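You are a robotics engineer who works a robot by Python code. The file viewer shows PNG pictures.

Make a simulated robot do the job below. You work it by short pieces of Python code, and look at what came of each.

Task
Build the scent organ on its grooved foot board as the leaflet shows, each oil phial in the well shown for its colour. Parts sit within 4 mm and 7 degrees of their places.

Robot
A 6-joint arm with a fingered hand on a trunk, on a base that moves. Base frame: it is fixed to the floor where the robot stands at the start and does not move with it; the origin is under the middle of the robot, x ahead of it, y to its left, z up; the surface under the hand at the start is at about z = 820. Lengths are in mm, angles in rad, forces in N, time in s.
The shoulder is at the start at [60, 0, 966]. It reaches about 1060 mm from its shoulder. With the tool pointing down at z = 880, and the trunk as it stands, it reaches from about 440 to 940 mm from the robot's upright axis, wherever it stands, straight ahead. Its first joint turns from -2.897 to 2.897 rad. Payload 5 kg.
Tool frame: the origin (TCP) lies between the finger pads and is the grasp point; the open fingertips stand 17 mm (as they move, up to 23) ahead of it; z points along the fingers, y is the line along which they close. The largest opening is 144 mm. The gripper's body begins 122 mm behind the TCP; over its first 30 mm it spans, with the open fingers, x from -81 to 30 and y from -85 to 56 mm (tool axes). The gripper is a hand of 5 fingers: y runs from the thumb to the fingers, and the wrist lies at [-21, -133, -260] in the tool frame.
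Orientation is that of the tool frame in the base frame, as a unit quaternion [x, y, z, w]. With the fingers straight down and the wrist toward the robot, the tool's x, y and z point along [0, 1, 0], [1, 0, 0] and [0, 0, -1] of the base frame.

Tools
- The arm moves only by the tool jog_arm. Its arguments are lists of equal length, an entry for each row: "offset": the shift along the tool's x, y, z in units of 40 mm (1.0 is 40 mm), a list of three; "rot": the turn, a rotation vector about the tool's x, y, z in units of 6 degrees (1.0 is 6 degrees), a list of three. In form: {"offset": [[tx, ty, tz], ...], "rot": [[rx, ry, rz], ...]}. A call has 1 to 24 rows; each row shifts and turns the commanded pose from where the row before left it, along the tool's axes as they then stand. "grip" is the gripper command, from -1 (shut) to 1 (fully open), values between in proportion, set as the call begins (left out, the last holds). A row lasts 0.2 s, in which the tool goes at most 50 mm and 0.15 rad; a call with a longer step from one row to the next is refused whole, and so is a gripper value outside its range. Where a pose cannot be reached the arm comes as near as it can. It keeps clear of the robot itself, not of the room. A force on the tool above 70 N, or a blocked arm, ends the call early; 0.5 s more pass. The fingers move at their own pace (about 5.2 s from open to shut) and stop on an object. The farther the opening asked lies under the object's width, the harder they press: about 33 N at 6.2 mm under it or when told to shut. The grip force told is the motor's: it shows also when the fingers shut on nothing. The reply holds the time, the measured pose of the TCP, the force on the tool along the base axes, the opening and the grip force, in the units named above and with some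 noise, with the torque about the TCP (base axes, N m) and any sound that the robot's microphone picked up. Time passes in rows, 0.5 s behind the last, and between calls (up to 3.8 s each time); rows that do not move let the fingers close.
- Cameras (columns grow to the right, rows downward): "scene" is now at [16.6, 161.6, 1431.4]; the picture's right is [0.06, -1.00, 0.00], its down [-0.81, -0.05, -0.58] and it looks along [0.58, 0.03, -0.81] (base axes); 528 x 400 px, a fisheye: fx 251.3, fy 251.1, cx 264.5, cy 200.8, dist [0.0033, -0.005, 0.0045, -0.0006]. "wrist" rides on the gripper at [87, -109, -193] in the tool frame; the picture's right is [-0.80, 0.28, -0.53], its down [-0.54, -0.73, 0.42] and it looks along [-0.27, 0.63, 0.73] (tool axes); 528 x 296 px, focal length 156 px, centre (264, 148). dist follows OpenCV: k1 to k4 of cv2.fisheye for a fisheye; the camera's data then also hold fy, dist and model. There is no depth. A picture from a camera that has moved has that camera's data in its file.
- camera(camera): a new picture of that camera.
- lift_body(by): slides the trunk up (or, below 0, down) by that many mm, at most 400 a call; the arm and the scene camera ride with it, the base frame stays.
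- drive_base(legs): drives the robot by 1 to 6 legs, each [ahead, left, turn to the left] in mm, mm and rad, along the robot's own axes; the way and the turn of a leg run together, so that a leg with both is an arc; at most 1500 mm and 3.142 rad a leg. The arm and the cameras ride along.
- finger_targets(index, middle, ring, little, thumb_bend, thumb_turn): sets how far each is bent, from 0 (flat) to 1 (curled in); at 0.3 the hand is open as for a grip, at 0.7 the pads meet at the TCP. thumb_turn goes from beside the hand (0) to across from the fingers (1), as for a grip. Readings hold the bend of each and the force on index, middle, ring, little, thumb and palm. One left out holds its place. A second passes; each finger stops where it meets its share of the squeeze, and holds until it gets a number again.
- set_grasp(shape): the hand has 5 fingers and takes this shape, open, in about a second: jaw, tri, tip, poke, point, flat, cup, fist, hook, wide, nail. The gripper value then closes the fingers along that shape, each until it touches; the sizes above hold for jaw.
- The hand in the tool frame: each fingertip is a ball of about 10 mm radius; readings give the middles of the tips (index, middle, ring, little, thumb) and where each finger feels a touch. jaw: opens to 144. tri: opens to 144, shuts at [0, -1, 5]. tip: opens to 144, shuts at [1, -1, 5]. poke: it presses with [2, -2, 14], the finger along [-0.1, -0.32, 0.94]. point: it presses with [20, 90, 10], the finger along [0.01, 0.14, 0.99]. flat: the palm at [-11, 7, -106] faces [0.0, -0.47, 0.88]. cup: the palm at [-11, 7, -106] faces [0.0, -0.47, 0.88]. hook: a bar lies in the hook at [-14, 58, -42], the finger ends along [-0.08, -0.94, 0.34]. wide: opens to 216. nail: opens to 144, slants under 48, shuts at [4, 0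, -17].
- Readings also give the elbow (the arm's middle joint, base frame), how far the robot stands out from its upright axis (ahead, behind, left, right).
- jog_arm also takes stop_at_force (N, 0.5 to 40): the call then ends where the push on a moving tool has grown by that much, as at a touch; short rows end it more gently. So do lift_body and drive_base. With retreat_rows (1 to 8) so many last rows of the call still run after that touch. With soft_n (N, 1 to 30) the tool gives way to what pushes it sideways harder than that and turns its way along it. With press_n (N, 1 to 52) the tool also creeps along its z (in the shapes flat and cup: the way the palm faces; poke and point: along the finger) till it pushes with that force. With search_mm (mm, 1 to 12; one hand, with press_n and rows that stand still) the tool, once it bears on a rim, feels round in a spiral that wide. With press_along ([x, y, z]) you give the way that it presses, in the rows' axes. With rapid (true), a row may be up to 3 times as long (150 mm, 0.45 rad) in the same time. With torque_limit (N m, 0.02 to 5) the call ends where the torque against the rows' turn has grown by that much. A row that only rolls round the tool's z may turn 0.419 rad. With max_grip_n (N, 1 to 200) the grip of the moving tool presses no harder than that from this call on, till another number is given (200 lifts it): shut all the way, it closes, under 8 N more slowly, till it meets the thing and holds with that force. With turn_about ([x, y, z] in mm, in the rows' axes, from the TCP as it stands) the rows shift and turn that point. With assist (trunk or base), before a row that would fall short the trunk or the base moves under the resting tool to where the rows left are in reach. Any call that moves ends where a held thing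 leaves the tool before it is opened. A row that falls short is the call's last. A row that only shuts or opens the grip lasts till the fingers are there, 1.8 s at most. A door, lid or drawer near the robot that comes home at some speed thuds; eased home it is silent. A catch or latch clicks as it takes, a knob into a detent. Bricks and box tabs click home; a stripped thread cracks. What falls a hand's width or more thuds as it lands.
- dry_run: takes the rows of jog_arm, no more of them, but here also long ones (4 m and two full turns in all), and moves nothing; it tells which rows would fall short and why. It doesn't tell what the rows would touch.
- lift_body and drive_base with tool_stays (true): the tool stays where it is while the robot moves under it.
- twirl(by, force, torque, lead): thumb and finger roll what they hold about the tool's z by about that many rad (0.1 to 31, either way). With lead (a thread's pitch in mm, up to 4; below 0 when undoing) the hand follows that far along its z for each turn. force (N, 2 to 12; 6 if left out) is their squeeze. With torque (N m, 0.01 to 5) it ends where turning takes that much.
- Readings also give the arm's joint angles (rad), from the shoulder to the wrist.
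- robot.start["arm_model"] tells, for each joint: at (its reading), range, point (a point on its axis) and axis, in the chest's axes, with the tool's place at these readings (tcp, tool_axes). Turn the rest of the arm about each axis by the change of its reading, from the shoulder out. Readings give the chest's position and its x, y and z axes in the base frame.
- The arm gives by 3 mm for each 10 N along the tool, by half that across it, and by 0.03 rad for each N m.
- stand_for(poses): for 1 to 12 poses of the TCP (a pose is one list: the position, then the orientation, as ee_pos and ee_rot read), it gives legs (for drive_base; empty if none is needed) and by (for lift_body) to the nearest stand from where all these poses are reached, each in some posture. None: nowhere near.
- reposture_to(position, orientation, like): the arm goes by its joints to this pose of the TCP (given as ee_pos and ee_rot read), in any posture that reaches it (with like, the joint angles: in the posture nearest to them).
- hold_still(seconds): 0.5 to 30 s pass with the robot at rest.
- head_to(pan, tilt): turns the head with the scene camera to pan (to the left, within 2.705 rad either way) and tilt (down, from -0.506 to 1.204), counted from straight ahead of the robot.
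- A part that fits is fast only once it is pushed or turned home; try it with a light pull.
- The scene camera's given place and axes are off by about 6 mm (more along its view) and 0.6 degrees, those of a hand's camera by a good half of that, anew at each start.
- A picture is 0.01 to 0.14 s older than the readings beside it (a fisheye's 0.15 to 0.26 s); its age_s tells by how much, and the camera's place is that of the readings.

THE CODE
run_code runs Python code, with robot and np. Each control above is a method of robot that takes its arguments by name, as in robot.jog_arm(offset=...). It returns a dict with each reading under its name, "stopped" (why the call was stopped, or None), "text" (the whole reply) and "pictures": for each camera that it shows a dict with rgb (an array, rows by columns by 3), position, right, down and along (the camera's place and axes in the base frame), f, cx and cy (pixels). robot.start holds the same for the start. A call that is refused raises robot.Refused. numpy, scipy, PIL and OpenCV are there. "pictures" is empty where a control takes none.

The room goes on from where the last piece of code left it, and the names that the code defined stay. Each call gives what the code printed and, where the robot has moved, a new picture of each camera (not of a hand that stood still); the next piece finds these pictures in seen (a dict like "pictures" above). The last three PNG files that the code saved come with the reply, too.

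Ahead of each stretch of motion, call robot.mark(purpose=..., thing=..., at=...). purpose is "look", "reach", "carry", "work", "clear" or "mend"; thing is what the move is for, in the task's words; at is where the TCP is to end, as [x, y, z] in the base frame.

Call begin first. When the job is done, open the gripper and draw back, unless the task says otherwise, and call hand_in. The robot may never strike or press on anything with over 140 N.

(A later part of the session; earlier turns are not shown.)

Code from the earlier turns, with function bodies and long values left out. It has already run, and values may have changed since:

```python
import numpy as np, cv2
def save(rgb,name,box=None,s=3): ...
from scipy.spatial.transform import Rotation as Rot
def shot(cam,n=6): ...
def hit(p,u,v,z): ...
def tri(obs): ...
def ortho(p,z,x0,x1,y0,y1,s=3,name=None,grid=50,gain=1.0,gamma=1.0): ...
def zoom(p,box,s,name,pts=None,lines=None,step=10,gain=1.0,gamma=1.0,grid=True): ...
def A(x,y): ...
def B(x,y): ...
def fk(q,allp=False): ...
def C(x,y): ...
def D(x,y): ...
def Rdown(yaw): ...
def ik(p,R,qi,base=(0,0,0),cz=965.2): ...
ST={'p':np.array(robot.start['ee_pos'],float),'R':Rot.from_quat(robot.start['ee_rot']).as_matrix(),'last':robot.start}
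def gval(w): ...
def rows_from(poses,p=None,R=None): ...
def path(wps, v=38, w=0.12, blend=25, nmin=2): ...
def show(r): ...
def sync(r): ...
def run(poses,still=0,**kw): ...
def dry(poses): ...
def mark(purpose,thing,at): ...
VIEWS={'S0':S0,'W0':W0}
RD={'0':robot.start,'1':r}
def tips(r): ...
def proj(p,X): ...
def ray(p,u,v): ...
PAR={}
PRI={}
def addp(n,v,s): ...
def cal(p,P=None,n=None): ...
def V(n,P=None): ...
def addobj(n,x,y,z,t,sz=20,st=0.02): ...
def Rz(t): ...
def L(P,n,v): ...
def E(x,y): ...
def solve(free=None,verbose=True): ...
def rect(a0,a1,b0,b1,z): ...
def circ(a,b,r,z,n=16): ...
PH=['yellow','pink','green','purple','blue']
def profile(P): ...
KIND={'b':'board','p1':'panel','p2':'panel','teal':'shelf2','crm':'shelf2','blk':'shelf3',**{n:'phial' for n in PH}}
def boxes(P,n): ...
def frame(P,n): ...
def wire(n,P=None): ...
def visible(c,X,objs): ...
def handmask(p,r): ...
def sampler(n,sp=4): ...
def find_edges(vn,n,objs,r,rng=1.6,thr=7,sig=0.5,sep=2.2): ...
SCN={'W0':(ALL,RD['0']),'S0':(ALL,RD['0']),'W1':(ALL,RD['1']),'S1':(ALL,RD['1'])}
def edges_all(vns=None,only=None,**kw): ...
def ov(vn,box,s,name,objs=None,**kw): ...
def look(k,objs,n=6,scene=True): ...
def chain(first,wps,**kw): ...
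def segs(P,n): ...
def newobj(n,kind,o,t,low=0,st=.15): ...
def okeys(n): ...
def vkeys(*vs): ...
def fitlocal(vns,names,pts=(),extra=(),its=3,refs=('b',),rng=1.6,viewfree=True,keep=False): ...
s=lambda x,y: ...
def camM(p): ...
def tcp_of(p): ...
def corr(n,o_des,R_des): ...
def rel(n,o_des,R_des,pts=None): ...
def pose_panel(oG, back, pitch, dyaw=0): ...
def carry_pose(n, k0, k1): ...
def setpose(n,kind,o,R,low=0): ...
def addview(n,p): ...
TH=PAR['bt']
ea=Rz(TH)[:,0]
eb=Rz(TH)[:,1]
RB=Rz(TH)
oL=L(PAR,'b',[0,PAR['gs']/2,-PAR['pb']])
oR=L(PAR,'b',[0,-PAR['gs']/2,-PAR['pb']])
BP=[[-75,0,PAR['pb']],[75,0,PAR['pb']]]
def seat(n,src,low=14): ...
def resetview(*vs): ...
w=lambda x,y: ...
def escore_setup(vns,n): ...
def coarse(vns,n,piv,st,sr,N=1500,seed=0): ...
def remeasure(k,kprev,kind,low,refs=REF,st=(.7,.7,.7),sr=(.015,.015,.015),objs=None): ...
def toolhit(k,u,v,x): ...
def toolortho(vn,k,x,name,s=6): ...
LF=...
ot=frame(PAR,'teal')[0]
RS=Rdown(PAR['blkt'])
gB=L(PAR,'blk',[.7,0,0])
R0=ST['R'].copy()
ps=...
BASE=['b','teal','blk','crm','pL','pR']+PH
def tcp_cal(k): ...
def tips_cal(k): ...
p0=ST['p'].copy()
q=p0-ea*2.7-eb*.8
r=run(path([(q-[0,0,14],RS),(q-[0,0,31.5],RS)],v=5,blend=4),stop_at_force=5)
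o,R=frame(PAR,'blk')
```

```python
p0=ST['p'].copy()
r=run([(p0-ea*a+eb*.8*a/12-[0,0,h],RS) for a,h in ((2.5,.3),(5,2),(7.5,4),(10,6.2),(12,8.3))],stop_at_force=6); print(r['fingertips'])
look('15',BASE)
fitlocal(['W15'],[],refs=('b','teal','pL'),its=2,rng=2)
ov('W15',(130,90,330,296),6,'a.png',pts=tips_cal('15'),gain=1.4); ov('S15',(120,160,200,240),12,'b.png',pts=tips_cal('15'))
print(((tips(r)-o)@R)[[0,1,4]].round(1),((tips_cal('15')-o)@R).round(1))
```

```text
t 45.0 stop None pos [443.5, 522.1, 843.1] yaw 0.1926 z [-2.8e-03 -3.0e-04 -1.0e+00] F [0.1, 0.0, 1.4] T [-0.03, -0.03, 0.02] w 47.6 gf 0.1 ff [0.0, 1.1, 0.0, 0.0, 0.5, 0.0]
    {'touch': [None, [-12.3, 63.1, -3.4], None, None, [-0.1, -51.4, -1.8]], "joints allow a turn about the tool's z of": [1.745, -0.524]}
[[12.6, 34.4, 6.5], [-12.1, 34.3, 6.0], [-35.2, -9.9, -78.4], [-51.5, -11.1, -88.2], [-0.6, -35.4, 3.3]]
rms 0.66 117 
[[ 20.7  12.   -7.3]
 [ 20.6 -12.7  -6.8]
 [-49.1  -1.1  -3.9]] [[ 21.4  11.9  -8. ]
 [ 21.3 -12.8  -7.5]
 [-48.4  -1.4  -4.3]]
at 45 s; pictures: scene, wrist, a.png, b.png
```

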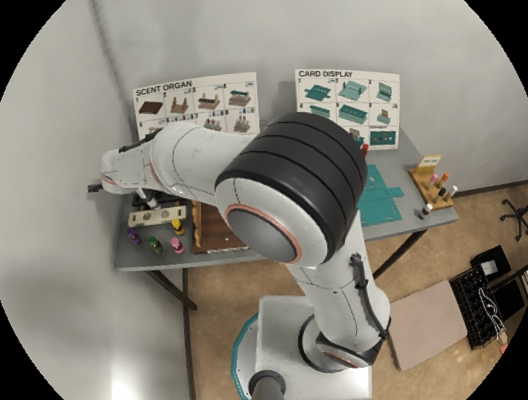

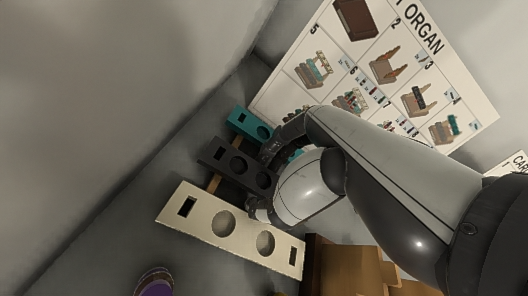

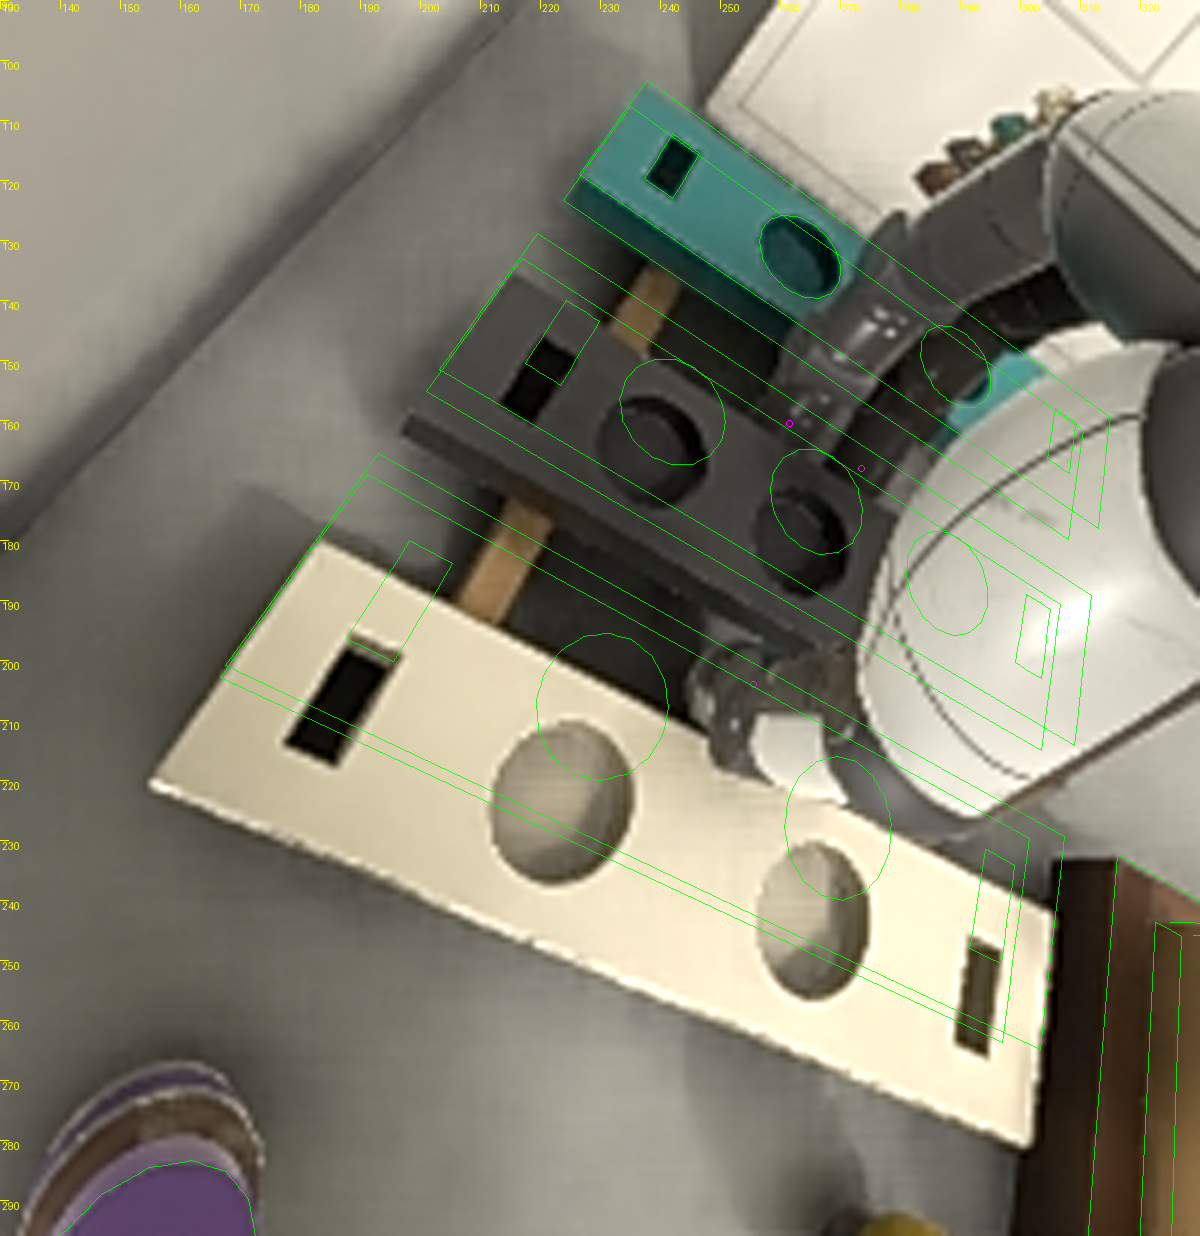

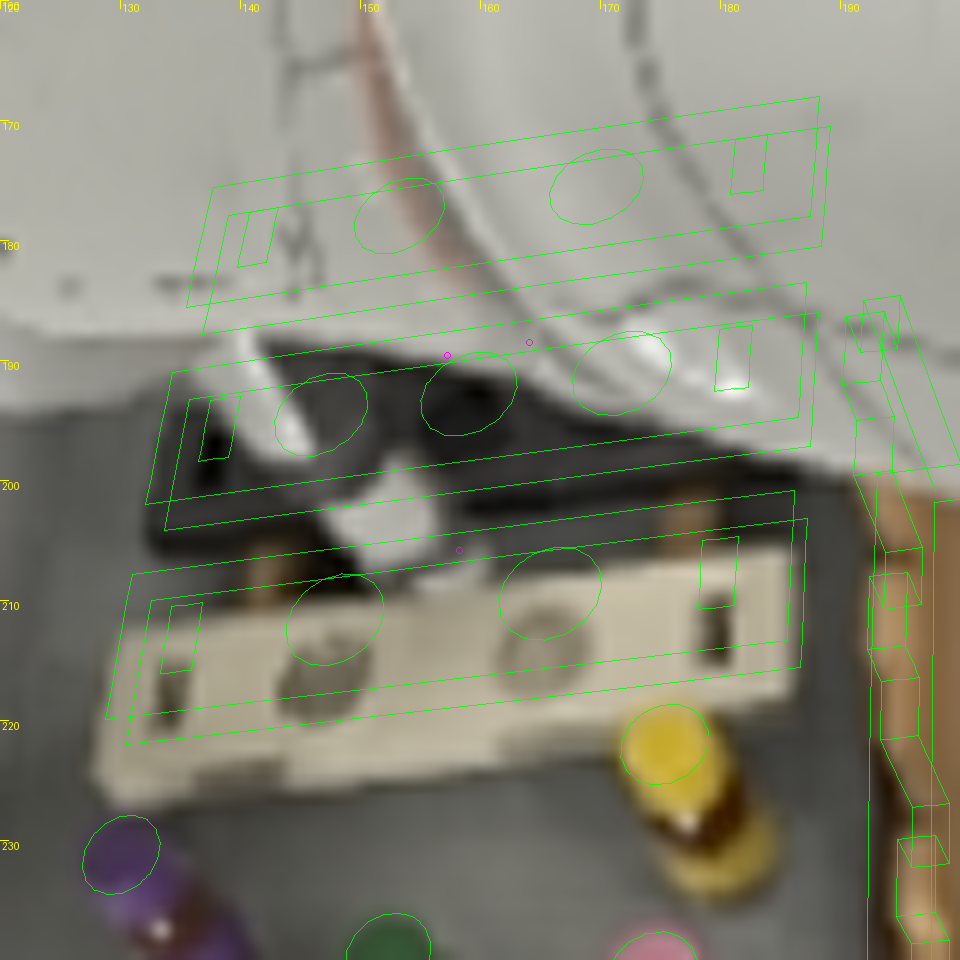

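```python
r=run([],still=3,grip=-1,max_grip_n=20); print(r['fingertips'])
RS=Rdown(TH)
def Bp(a,b,z): return np.r_[L(PAR,'b',[a,b,0])[:2],z]
def ab(p): return (RB.T@(np.array(p)-[PAR['bx'],PAR['by'],0])).round(1)
p0=ST['p'].copy()
ps=chain([(p0+[0,0,h],ST['R']) for h in (5,14)],[(np.r_[p0[:2],940],RS),(Bp(-30,185,940),RS),(Bp(-53,20,930),RS),(Bp(-53,0,906),RS)],v=34,blend=35)
print([tuple(ab(p).round().tolist()) for p,_ in ps]); d=dry(ps+[(Bp(-52,0,868),RS)])
look('16',['b','teal','pL','pR','h16']+PH)
setpose('h16','shelf3',L(PAR,'blk',[-14,0,0]),frame(PAR,'blk')[1])
fitlocal(['W16'],[],refs=('b','teal','pL'),its=2)
coarse(['W16'],'h16',np.array(r['ee_pos']),[1.5,1,.7],[.01,.04,.03])
ov('W16',(130,90,330,296),6,'a.png',gain=1.4)
```

```text
t 46.7 stop None pos [443.7, 522.1, 842.9] yaw 0.1898 z [-5.6e-03 -5.0e-04 -1.0e+00] F [0.7, -0.3, 0.1] T [0.01, -0.01, 0.01] w 38.3 gf 19.9 ff [9.7, 8.7, 0.0, 0.0, 18.3, 0.0]
    {'mean force': [-0.2, -0.01, 0.1], 'touch': [[11.9, 22.1, 6.7], [-12.7, 21.4, 4.7], None, None, [-0.3, -22.5, 4.7]], "joints allow a turn about the tool's z of": [1.745, -0.524]}
[[12.6, 28.4, 6.7], [-12.3, 29.6, 5.0], [-35.5, -8.5, -91.5], [-52.2, -9.1, -99.0], [0.9, -31.2, 3.3]]
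[(117.0, 211.0, 851.0), (117.0, 211.0, 860.0), (117.0, 211.0, 873.0), (117.0, 211.0, 899.0), (112.0, 210.0, 926.0), (93.0, 206.0, 939.0), (62.0, 201.0, 940.0), (30.0, 196.0, 940.0), (-2.0, 190.0, 940.0), (-25.0, 176.0, 939.0), (-35.0, 149.0, 938.0), (-40.0, 117.0, 936.0), (-44.0, 85.0, 934.0), (-48.0, 53.0, 932.0), (-52.0, 22.0, 928.0), (-53.0, 7.0, 914.0), (-53.0, -0.0, 906.0)]
18 every row is in reach
fingertips at the last pose, as now bent (base frame): [[344.0, 300.0, 861.0], [349.0, 275.0, 862.0], [317.0, 247.0, 958.0], [319.0, 230.0, 966.0], [287.0, 277.0, 863.0]]
rms 0.67 118 
coarse h16 [-0.548 -0.422 -1.08  -0.016 -0.013 -0.011] 195 176
at 47 s; pictures: scene, wrist, a.png
```

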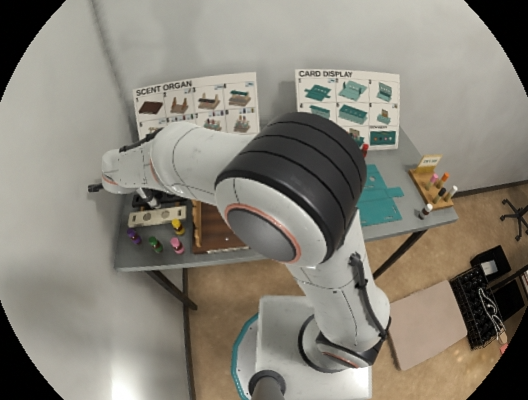

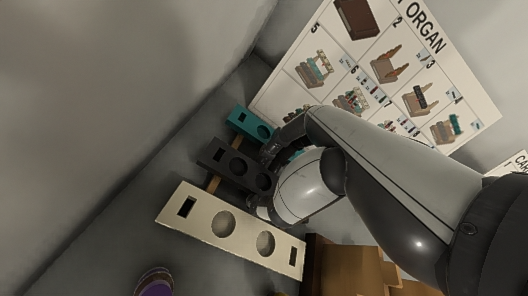

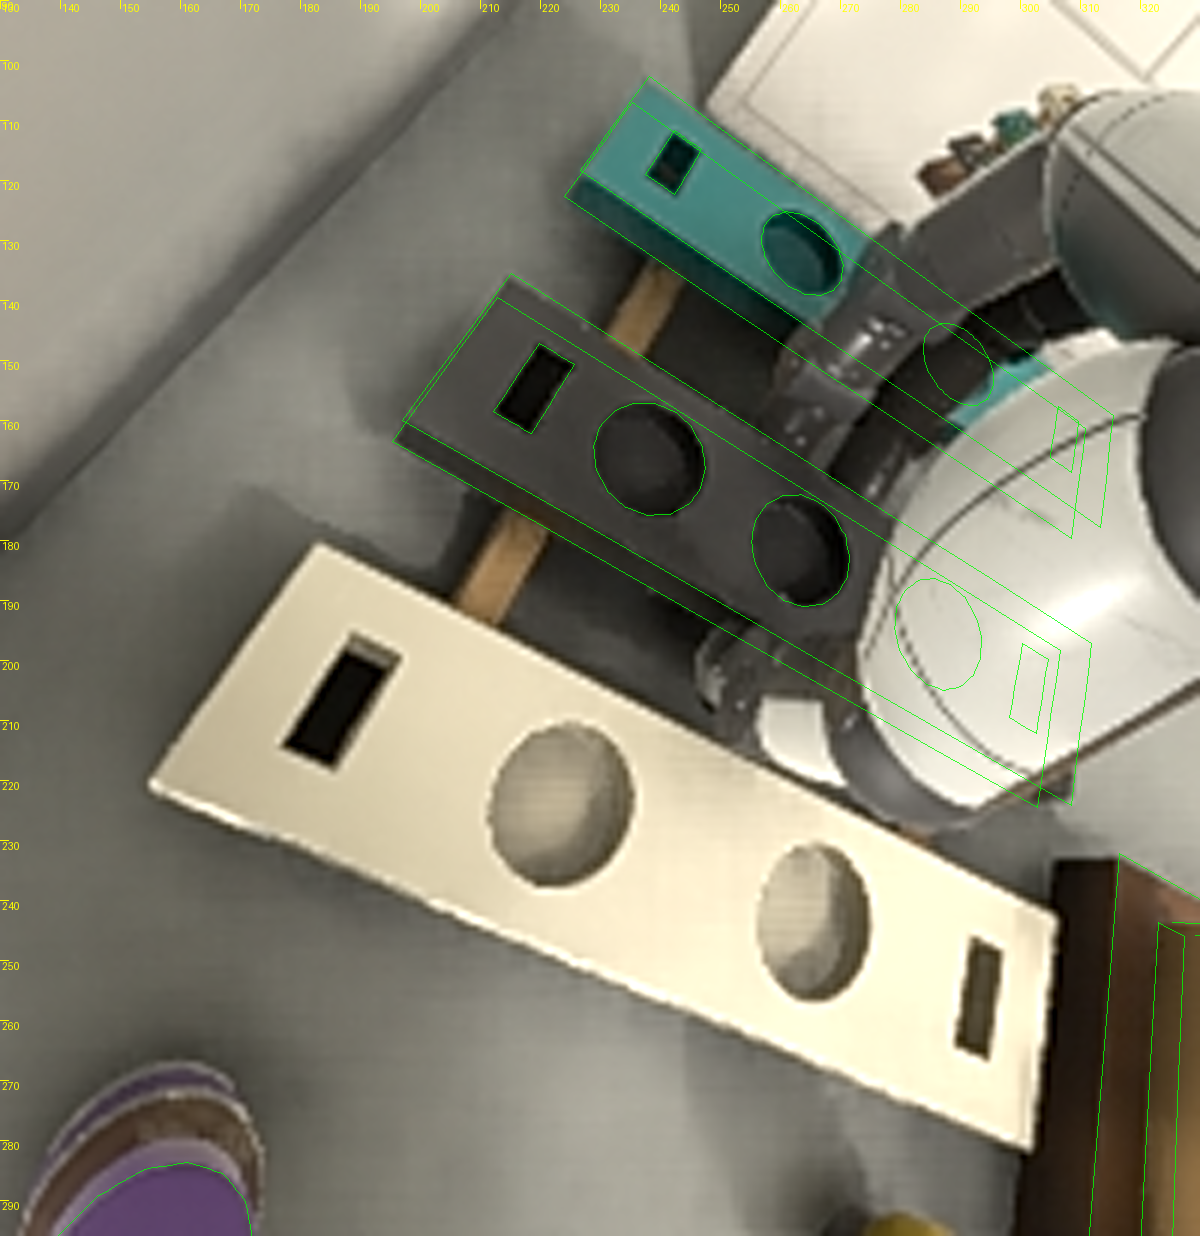

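```python
mark('carry','black shelf',Bp(-50,0,871))
r=run(ps); print(r['fingertips'])
BASE=['b','teal','crm','pL','pR']+PH
PAR['crmx'],PAR['crmy']=L(PAR,'crm',[-19.5,0,0])[:2]
SCN['W16']=(BASE+['h16'],RD['16']); fitlocal(['W16'],['crm'],refs=(),viewfree=False,rng=2.5)
REF=('b','crm','teal','yellow','pink','green','purple','blue')
remeasure('17','16','shelf3',0,refs=REF,sr=(.03,.05,.05))
fitlocal(['W17','S17'],['pL','pR'],viewfree=False,refs=())
rel('pL',oL,RB,BP); rel('pR',oR,RB,BP)
ov('W17',(130,60,360,270),6,'a.png',gain=1.3); ov('S17',(160,170,300,270),10,'b.png')
```

```text
t 51.1 stop None pos [317.9, 282.2, 904.5] yaw 0.1926 z [-5.6e-03 -5.0e-04 -1.0e+00] F [-0.1, -0.1, -0.6] T [-0.03, 0.02, -0.01] w 38.0 gf 19.6 ff [9.7, 8.8, 0.1, 0.1, 18.5, 0.0]
    {'touch': [[11.9, 21.4, 6.0], [-13.3, 20.6, 5.4], None, None, [0.2, -23.0, 4.3]], "joints allow a turn about the tool's z of": [3.142, -0.349]}
[[12.6, 28.4, 6.7], [-12.3, 29.6, 5.0], [-36.1, -7.1, -92.9], [-52.0, -8.2, -99.9], [0.9, -31.2, 3.3]]
rms 0.82 95 crmx 371±0.1; crmy 508±0.1; crmt 0.2032±0.002
rms 0.63 604 
coarse h17 [ 1.105 -1.345  1.383  0.002  0.049  0.019] 186 135
rms 0.61 683 h17x 316.2±0.7; h17y 281.6±0.2; h17z 907.3±1; h17t 0.1781±0.01; h17ra -0.03704±0.03; h17rb 0.04273±0.02
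rms 0.75 58 pLx 358.6±0.6; pLy 366±2; pLz 831.1±0.3; pLt 0.1721±0.02; pLra -0.02953±0.03; pLrb 6.466e-05±0.002; pRx 385±2e+01; pRy 219.7±2e+01; pRz 831±0.3; pRt 0.1905±0.2; pRra 0±0.1; pRrb 0±0.002
pL offset [  1.87  -1.79 -12.36] rot [-0.0295  0.0003 -0.0183]
  pts [[1.88, -0.48, -12.35], [1.85, -3.22, -12.36]]
pR offset [  0.06   0.57 -12.42] rot [ 0.  0. -0.]
  pts [[0.06, 0.57, -12.42], [0.06, 0.57, -12.42]]
at 51 s; pictures: scene, wrist, a.png, b.png
```

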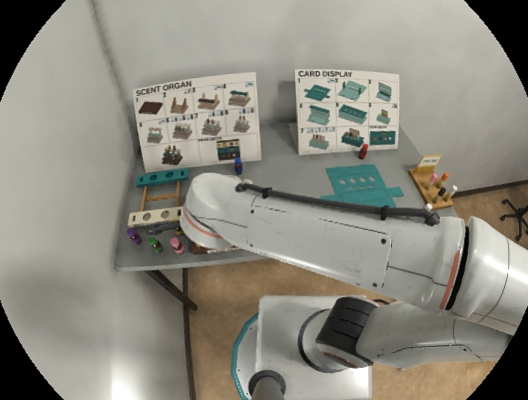

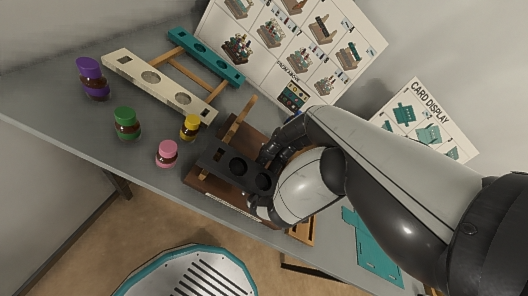

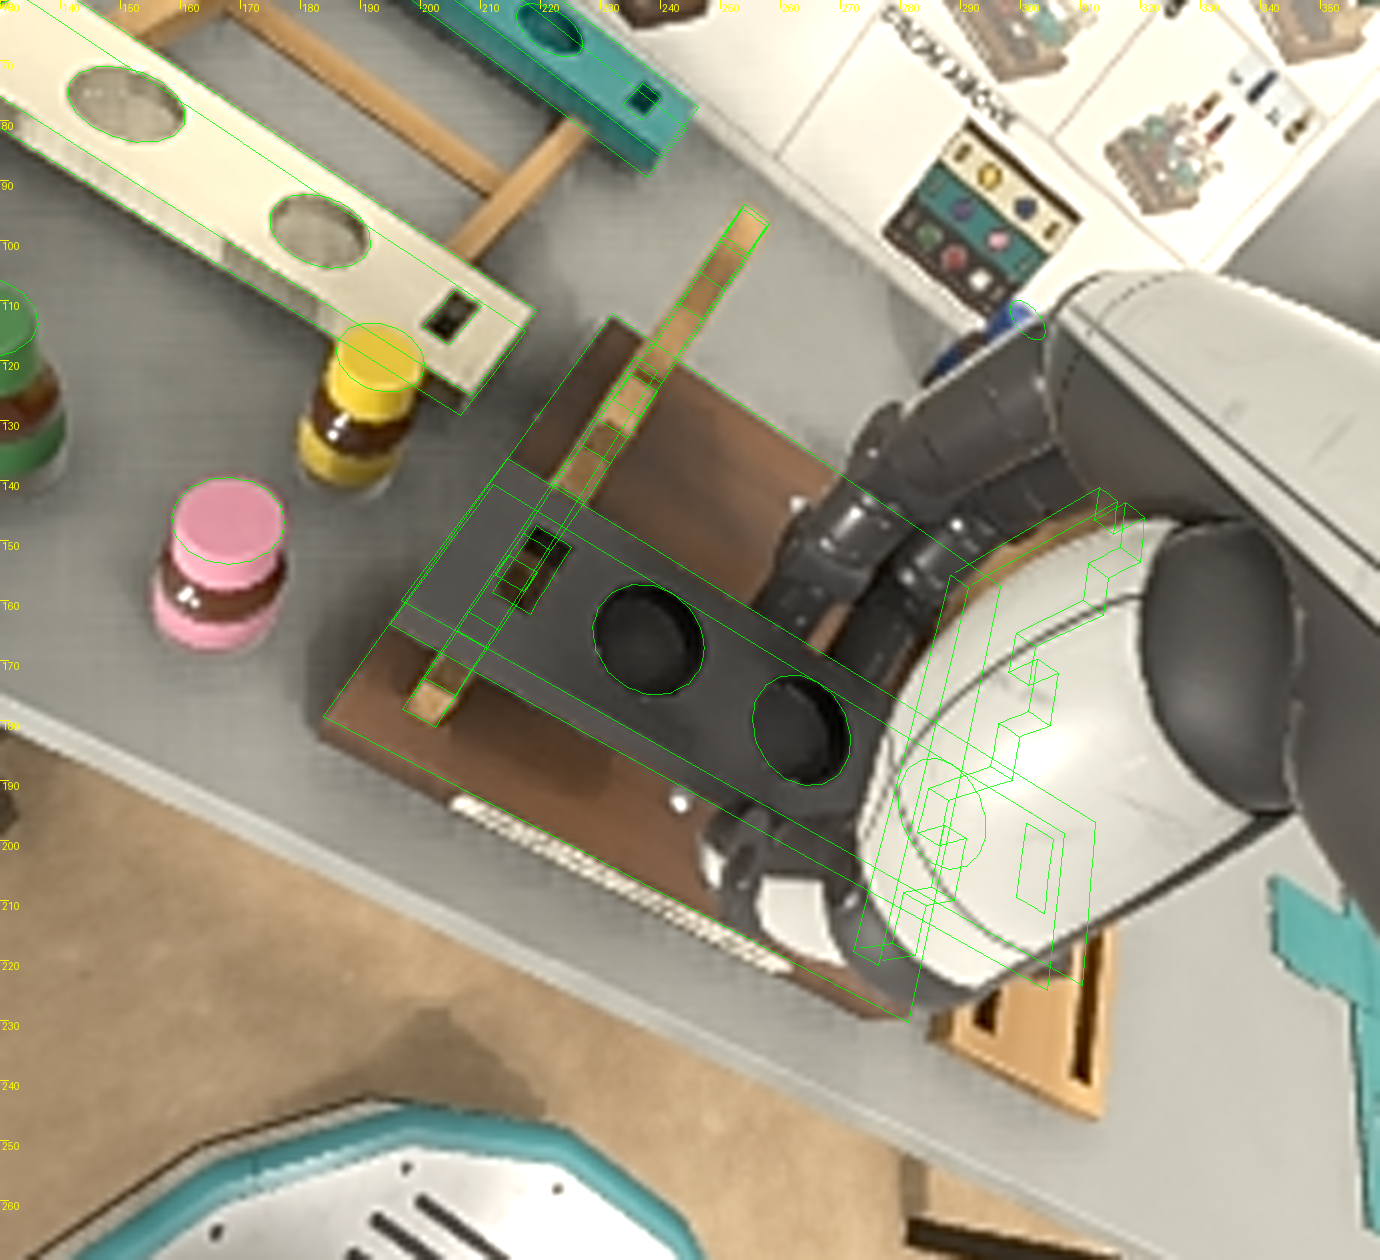

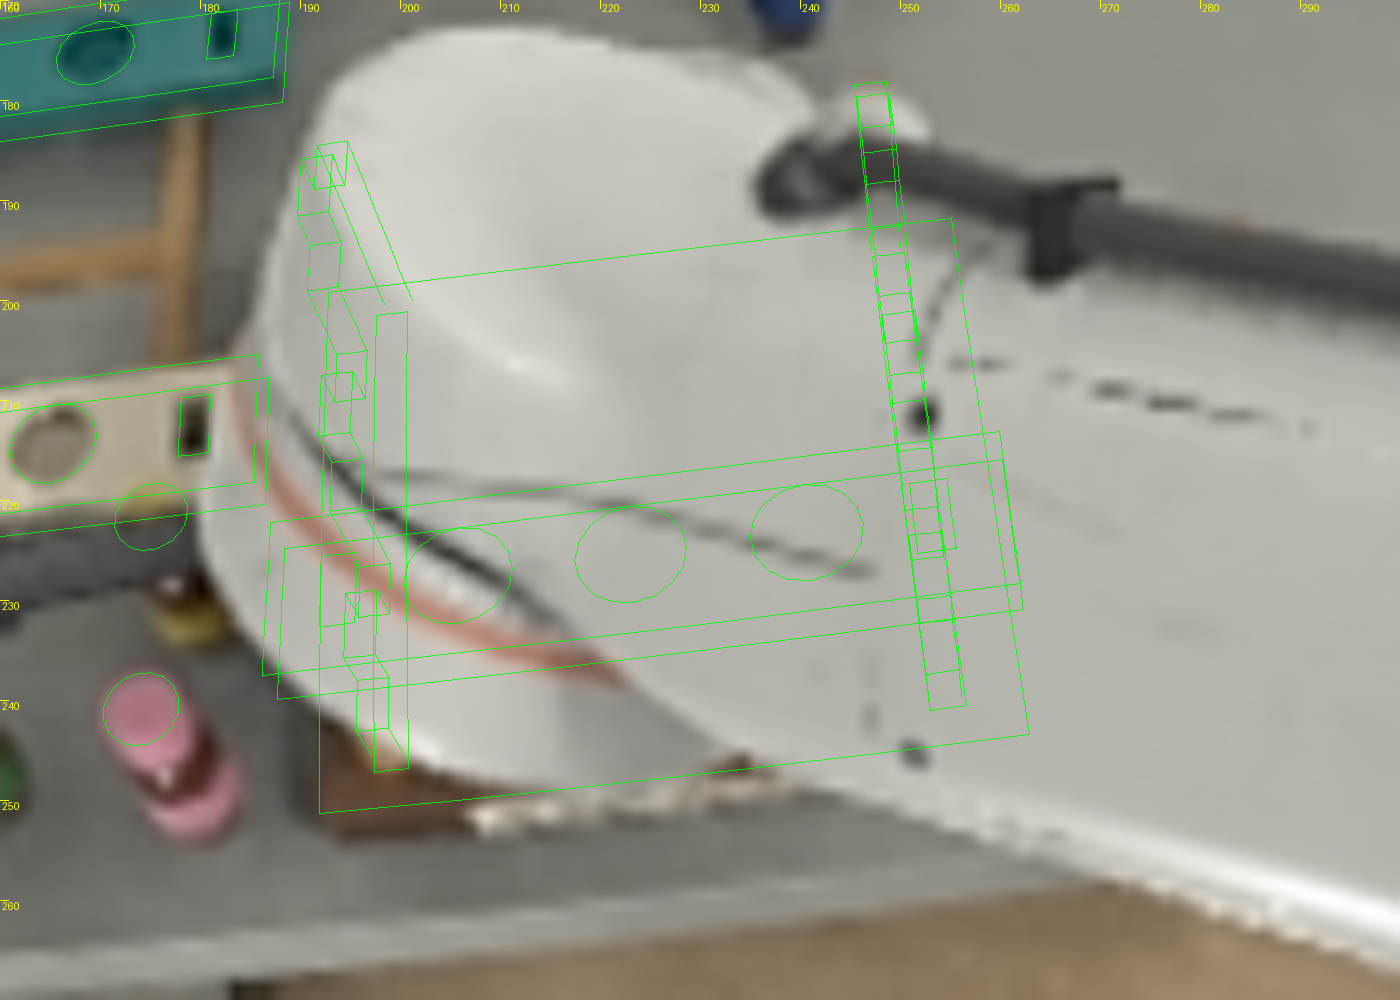

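```python
_fe=find_edges
def find_edges(vn,n,objs,r,**kw):
    if KIND[n]=='shelf3':
        e=_fe(vn,n,objs,r,thr=3,**kw)
        if e: e=e[:5]+(np.minimum(e[5],.9),)
        return e
    return _fe(vn,n,objs,r,**kw)
def tighten(n,**s):
    for k,v in s.items(): PRI[n+k]=(PAR[n+k],v)
def flatfit(k,kind,refs):
    n='h'+k; PAR[n+'z']=PAR['sz']; PAR[n+'ra']=PAR[n+'rb']=0; tighten(n,z=.1,ra=.001,rb=.003); fitlocal(['W'+k],[n],refs=refs)
def carry_pose(n,k0,k1):
    p0,R0=tcp_cal(k0); p1,R1=tcp_cal(k1); o,R=frame(PAR,n); dR=R1@R0.T; return p1+dR@(o-p0),dR@R
def heldfit(k,kprev,kind,refs):
    n='h'+k; setpose(n,kind,*carry_pose('h'+kprev,kprev,k))
    fitlocal(['W'+k],[],refs=refs,its=3,rng=2); setpose(n,kind,*carry_pose('h'+kprev,kprev,k)); o,R=frame(PAR,n)
    tighten(n,z=.4,ra=.006,rb=.01,x=1,y=1); coarse(['W'+k],n,o,[.3,.3,.1],[.002,.003,.025],N=300); fitlocal(['W'+k],[n],refs=(),viewfree=False); rel(n,o,R)
for n,o in(('pL',oL),('pR',oR)):
    setpose(n,'panel',o-[0,0,12.4],RB,low=14); tighten(n,x=.7,y=.5,z=.3,t=.004,ra=.01,rb=.001)
flatfit('16','shelf3',('b','teal','pL','purple'))
heldfit('17','16','shelf3',REF)
fitlocal(['W9','W11','W12','W13','W16','W17','S9','S11'],['pL'],viewfree=False,refs=())
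rel('pL',oL,RB,BP)
def seatpose(i): return L(PAR,'b',[(i-1)*PAR['run']+PAR['to'],0,0])*[1,1,0]+[0,0,PAR['pLz']+30+i*PAR['rise']+PAR['sth']]
SP=[[0,75.5,-12.6],[0,-75.5,-12.6]]
rel('h17',seatpose(0),RB,SP)
ov('W17',(180,110,290,220),11,'a.png',gain=1.6); ov('W16',(180,110,290,220),11,'b.png',gain=1.6)
```

```text
rms 0.66 211 h16x 441.6±0.3; h16y 522.1±0.2; h16z 843.8±0.1; h16t 0.1896±0.005; h16ra -0.0001499±0.001; h16rb 0.00139±0.003
rms 0.64 391 
coarse h17 [ 0.24  -0.01  -0.053 -0.003  0.008  0.006] 187 185
rms 0.5 81 h17x 316.4±0.3; h17y 281.7±0.2; h17z 907±0.4; h17t 0.1966±0.006; h17ra -0.003568±0.006; h17rb 0.01342±0.009
h17 offset [ 0.28  0.16 -0.15] rot [-0.0034  0.0105  0.0065]
rms 0.76 453 pLx 357±0.1; pLy 367.3±0.2; pLz 832±0.1; pLt 0.1867±0.002; pLra -0.005546±0.004; pLrb 0.0003616±0.0009
pL offset [  0.54  -0.2  -11.48] rot [-0.0055  0.0004 -0.0038]
  pts [[0.54, 0.08, -11.45], [0.54, -0.5, -11.51]]
h17 offset [-5.32 -1.14 32.39] rot [-0.0036  0.0134  0.0061]
  pts [[-5.95, -1.19, 32.12], [-5.02, -1.18, 32.66]]
at 51 s; pictures: a.png, b.png
```

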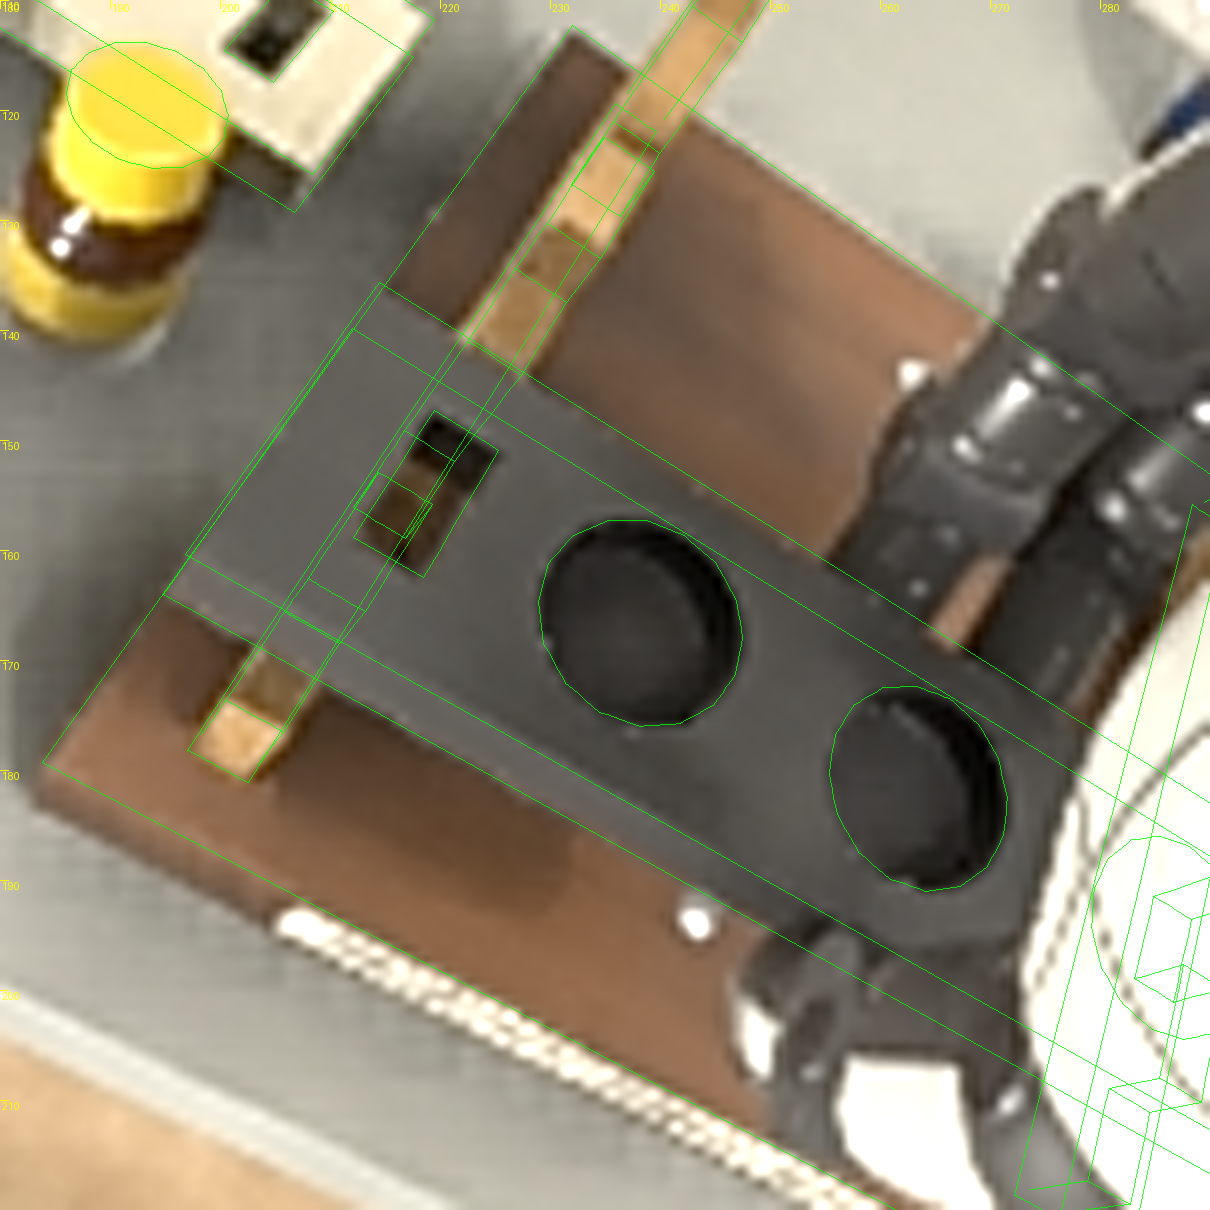

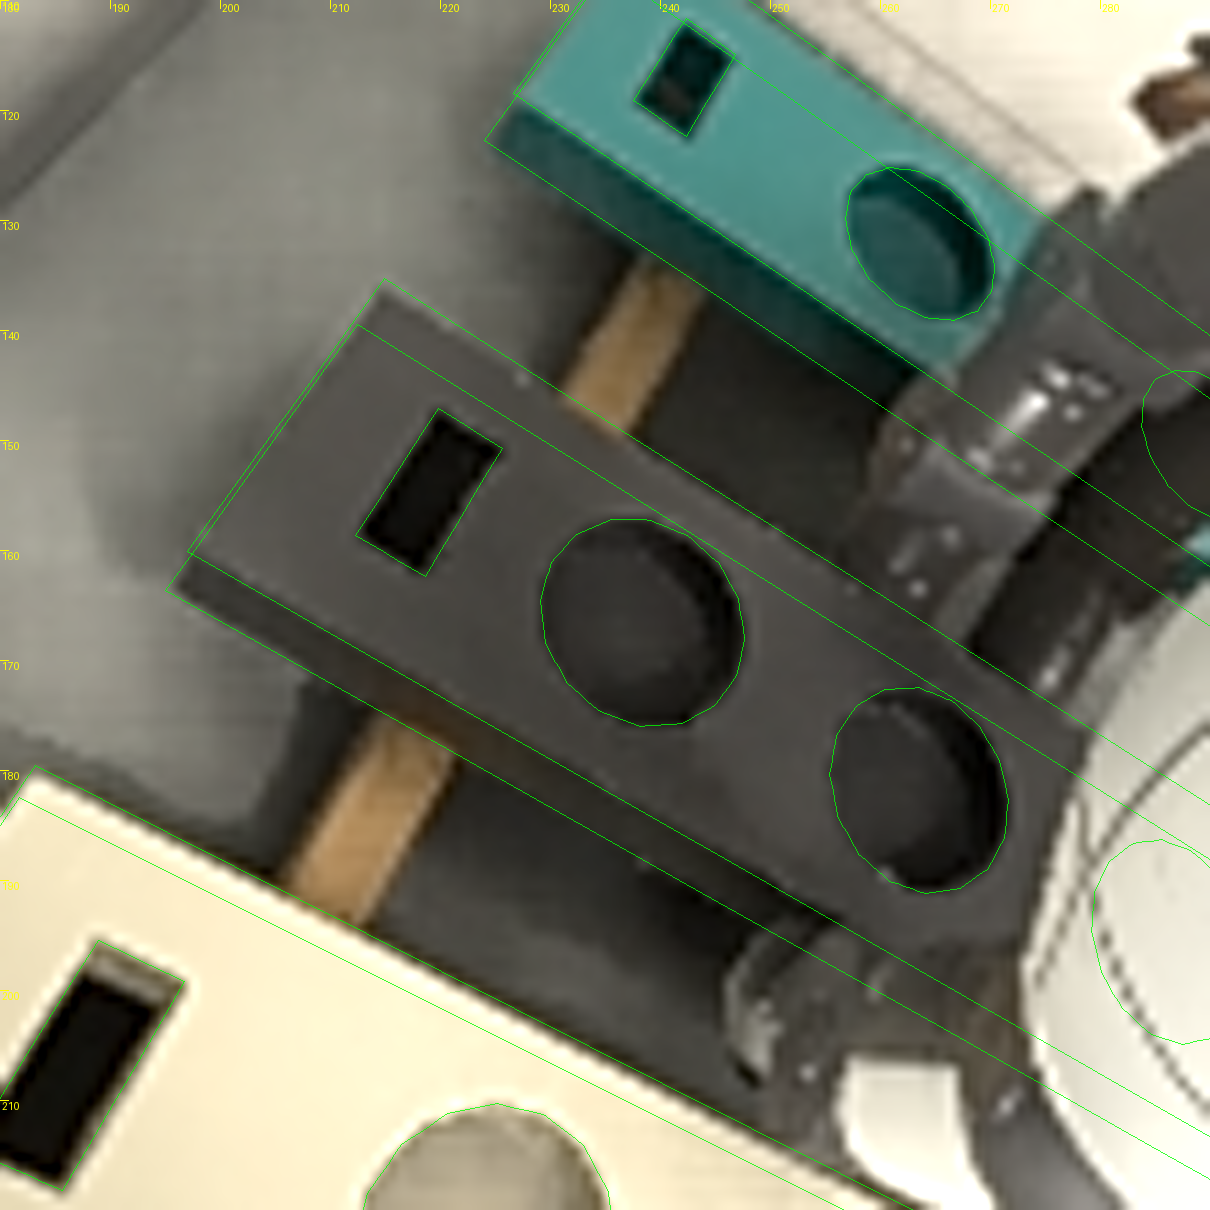

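```python
PAR['pRz']=PAR['pLz']
def sp(i,a,b,z): return seatpose(i)+RB@np.array([a,b,z],float)
RT=RB@Rot.from_rotvec([0,.006,0]).as_matrix()
r=run(path([corr('h17',sp(0,-2.5,0,26),RT),corr('h17',sp(0,.3,0,17),RT)],v=7,blend=3),still=1)
def again(k,kprev,kind,i,refs):
    look(k,BASE+['h'+k],scene=False); heldfit(k,kprev,kind,refs); rel('h'+k,seatpose(i),RB,SP)
    ov('W'+k,(170,100,300,230),9,'a.png',gain=1.5 if kind=='shelf3' else 1); zoom(V('W'+k),(170,100,300,230),9,'b.png',grid=False,gamma=.8,gain=1.5 if kind=='shelf3' else 1)
again('18','17','shelf3',0,REF)
```

```text
t 52.4 stop None pos [322.5, 284.9, 888.7] yaw 0.1826 z [ 2.8e-03  3.0e-04 -1.0e+00] F [-0.1, 0.2, -1.8] T [-0.01, -0.01, 0.02] w 38.0 gf 20.2 ff [9.7, 8.7, 0.1, 0.1, 18.4, 0.0]
    {'touch': [[12.8, 20.8, 6.5], [-13.1, 21.2, 5.0], None, None, [0.3, -23.0, 4.6]], "joints allow a turn about the tool's z of": [3.142, -0.349]}
rms 0.66 386 
coarse h18 [ 0.131 -0.384 -0.099 -0.003  0.006 -0.002] 187 185
rms 0.48 81 h18x 321±0.3; h18y 284.1±0.2; h18z 891.7±0.4; h18t 0.1869±0.006; h18ra -0.008204±0.006; h18rb 0.01281±0.009
h18 offset [ 0.11 -0.13 -0.08] rot [-0.0021  0.0063 -0.0004]
h18 offset [-0.31  0.39 17.09] rot [-0.0082  0.0128 -0.0036]
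  pts [[-0.21, 0.29, 16.47], [-0.74, 0.29, 17.71]]
at 52 s; pictures: scene, wrist, a.png, b.png
```

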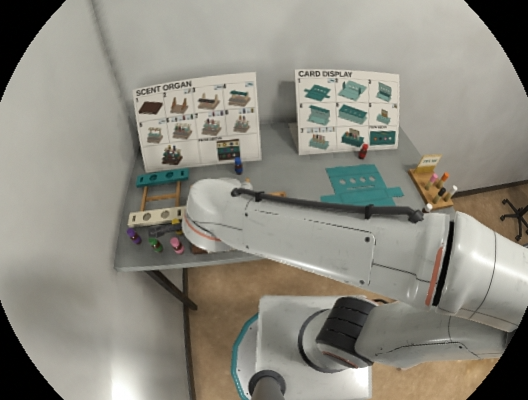

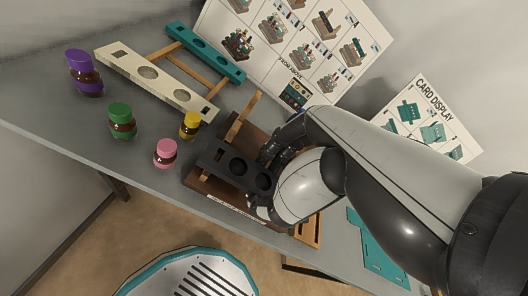

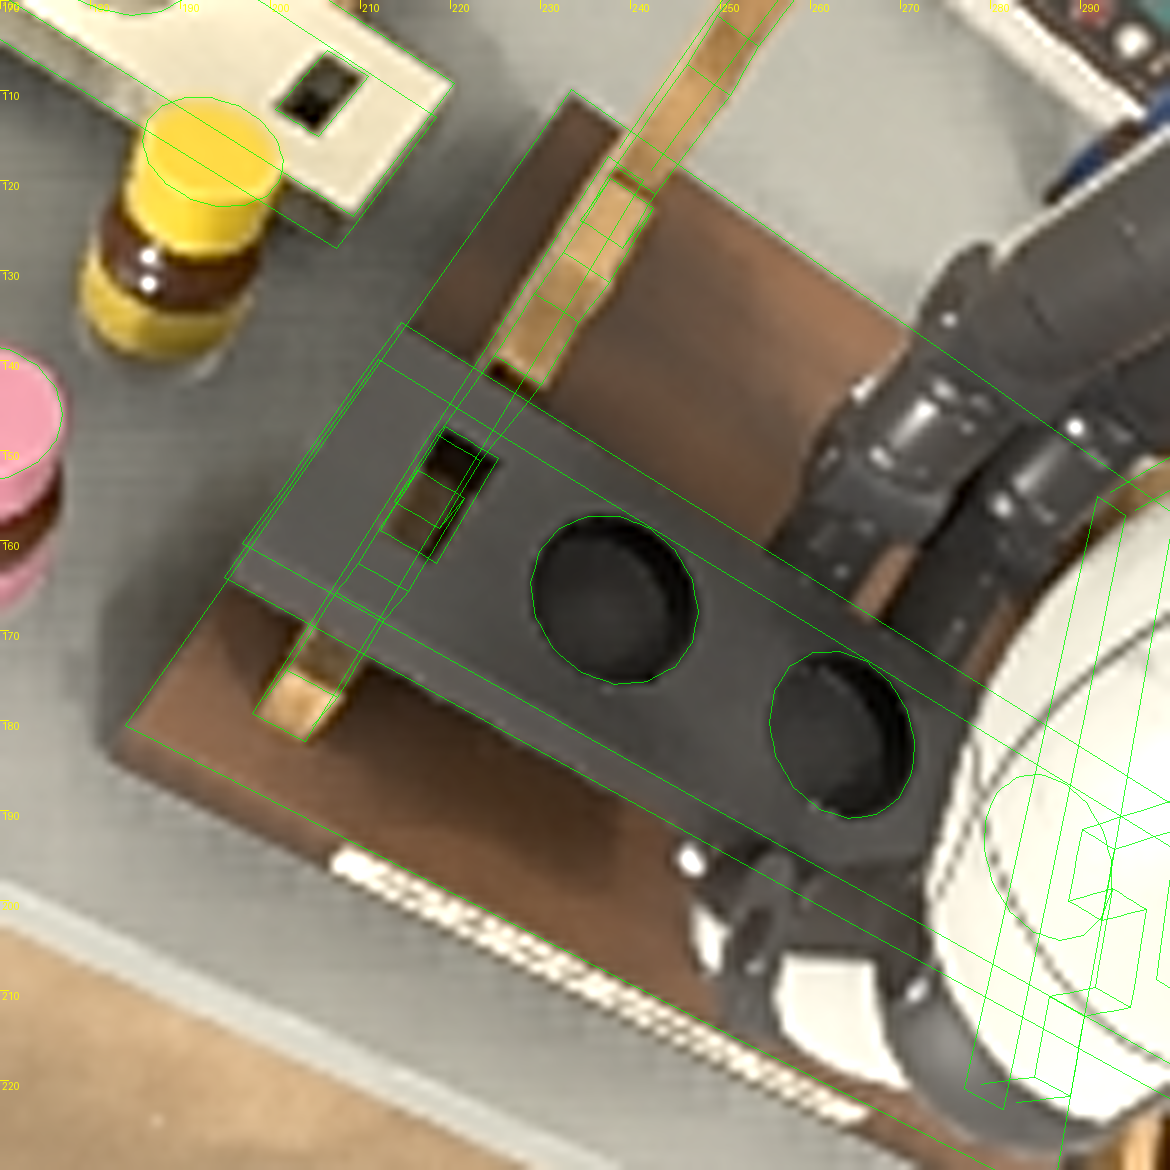

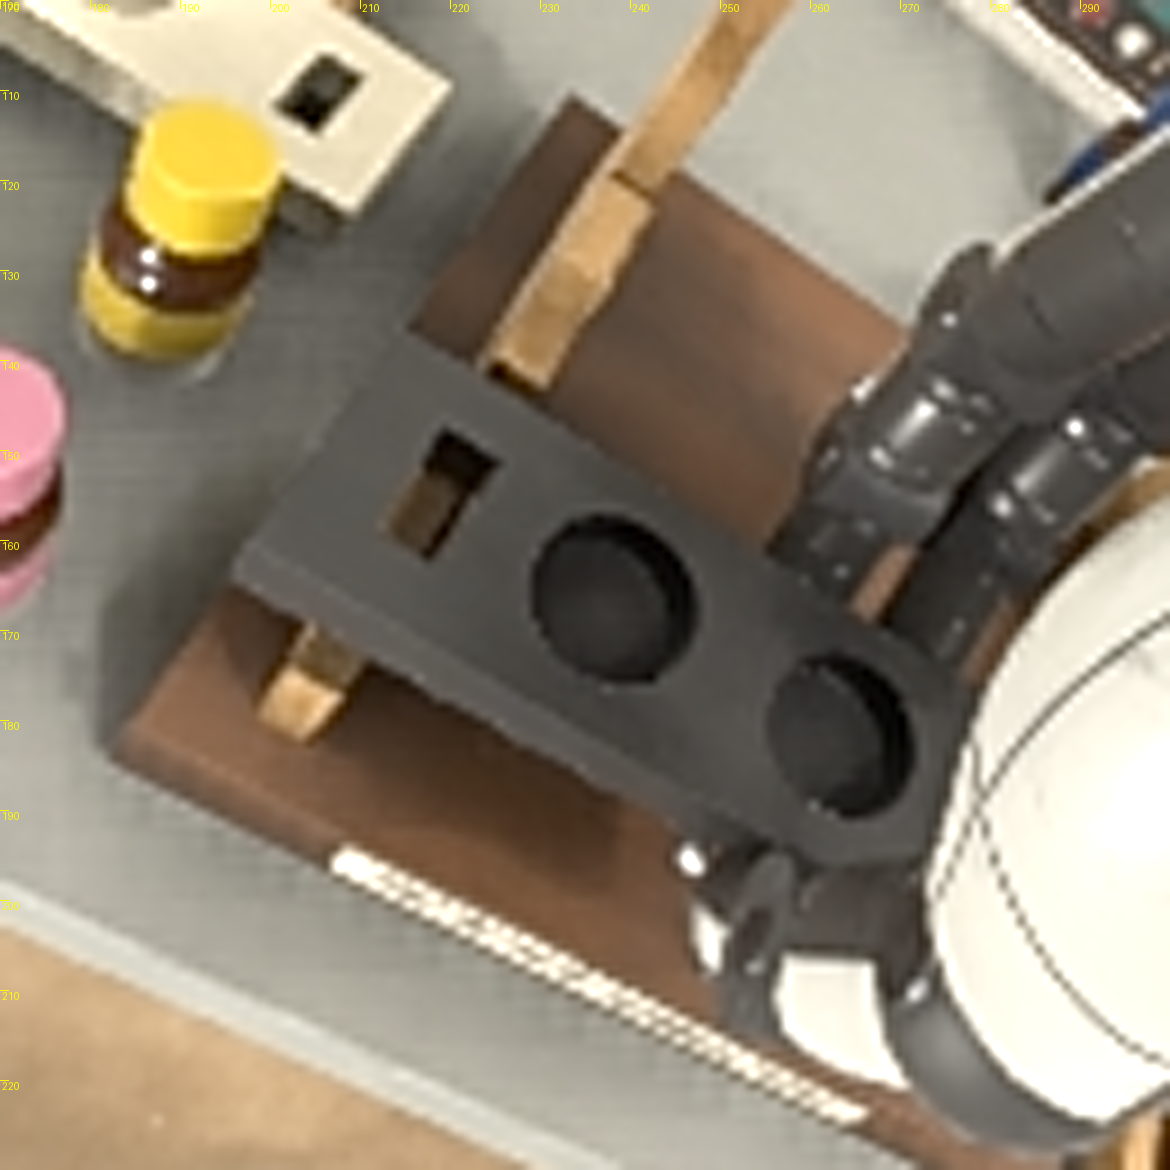

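```python
p0=ST['p']+ea*.6-eb*.3
r=run([(p0-[0,0,h],ST['R']) for h in (1,3,5,7,10,13,16,18,20,22)],stop_at_force=3.5)
again('19','18','shelf3',0,REF)
```

```text
t 54.7 stop stopped in row 9: the force on the tool changed by as much as was asked; the commanded pose now lies on the row's line, as far along as the tool got pos [322.7, 284.8, 874.3] yaw 0.1826 z [ 2.8e-03  3.0e-04 -1.0e+00] F [0.2, -0.3, 0.4] T [0.01, 0.0, 0.02] w 37.9 gf 20.5 ff [10.0, 8.8, 0.0, 0.0, 18.7, 0.0]
    {'touch': [[12.2, 21.4, 6.2], [-12.9, 21.4, 5.2], None, None, [-0.3, -22.4, 3.9]], "joints allow a turn about the tool's z of": [3.142, -0.349], 'stopped in row 9': "the force on the tool changed by as much as was asked; the commanded pose now lies on the row's line, as far along as the tool got"}
rms 0.67 378 
coarse h19 [-0.165 -0.136  0.005 -0.002  0.001 -0.001] 187 186
rms 0.69 80 h19x 321.5±0.3; h19y 284±0.2; h19z 876.4±0.4; h19t 0.1773±0.006; h19ra -0.009948±0.006; h19rb 0.01922±0.009
h19 offset [-0.27 -0.24 -0.09] rot [-0.0017  0.0068 -0.0092]
h19 offset [0.1  0.24 1.8 ] rot [-0.0098  0.0193 -0.0132]
  pts [[0.85, 0.11, 1.05], [-1.13, 0.13, 2.55]]
at 55 s; pictures: scene, wrist, a.png, b.png
```

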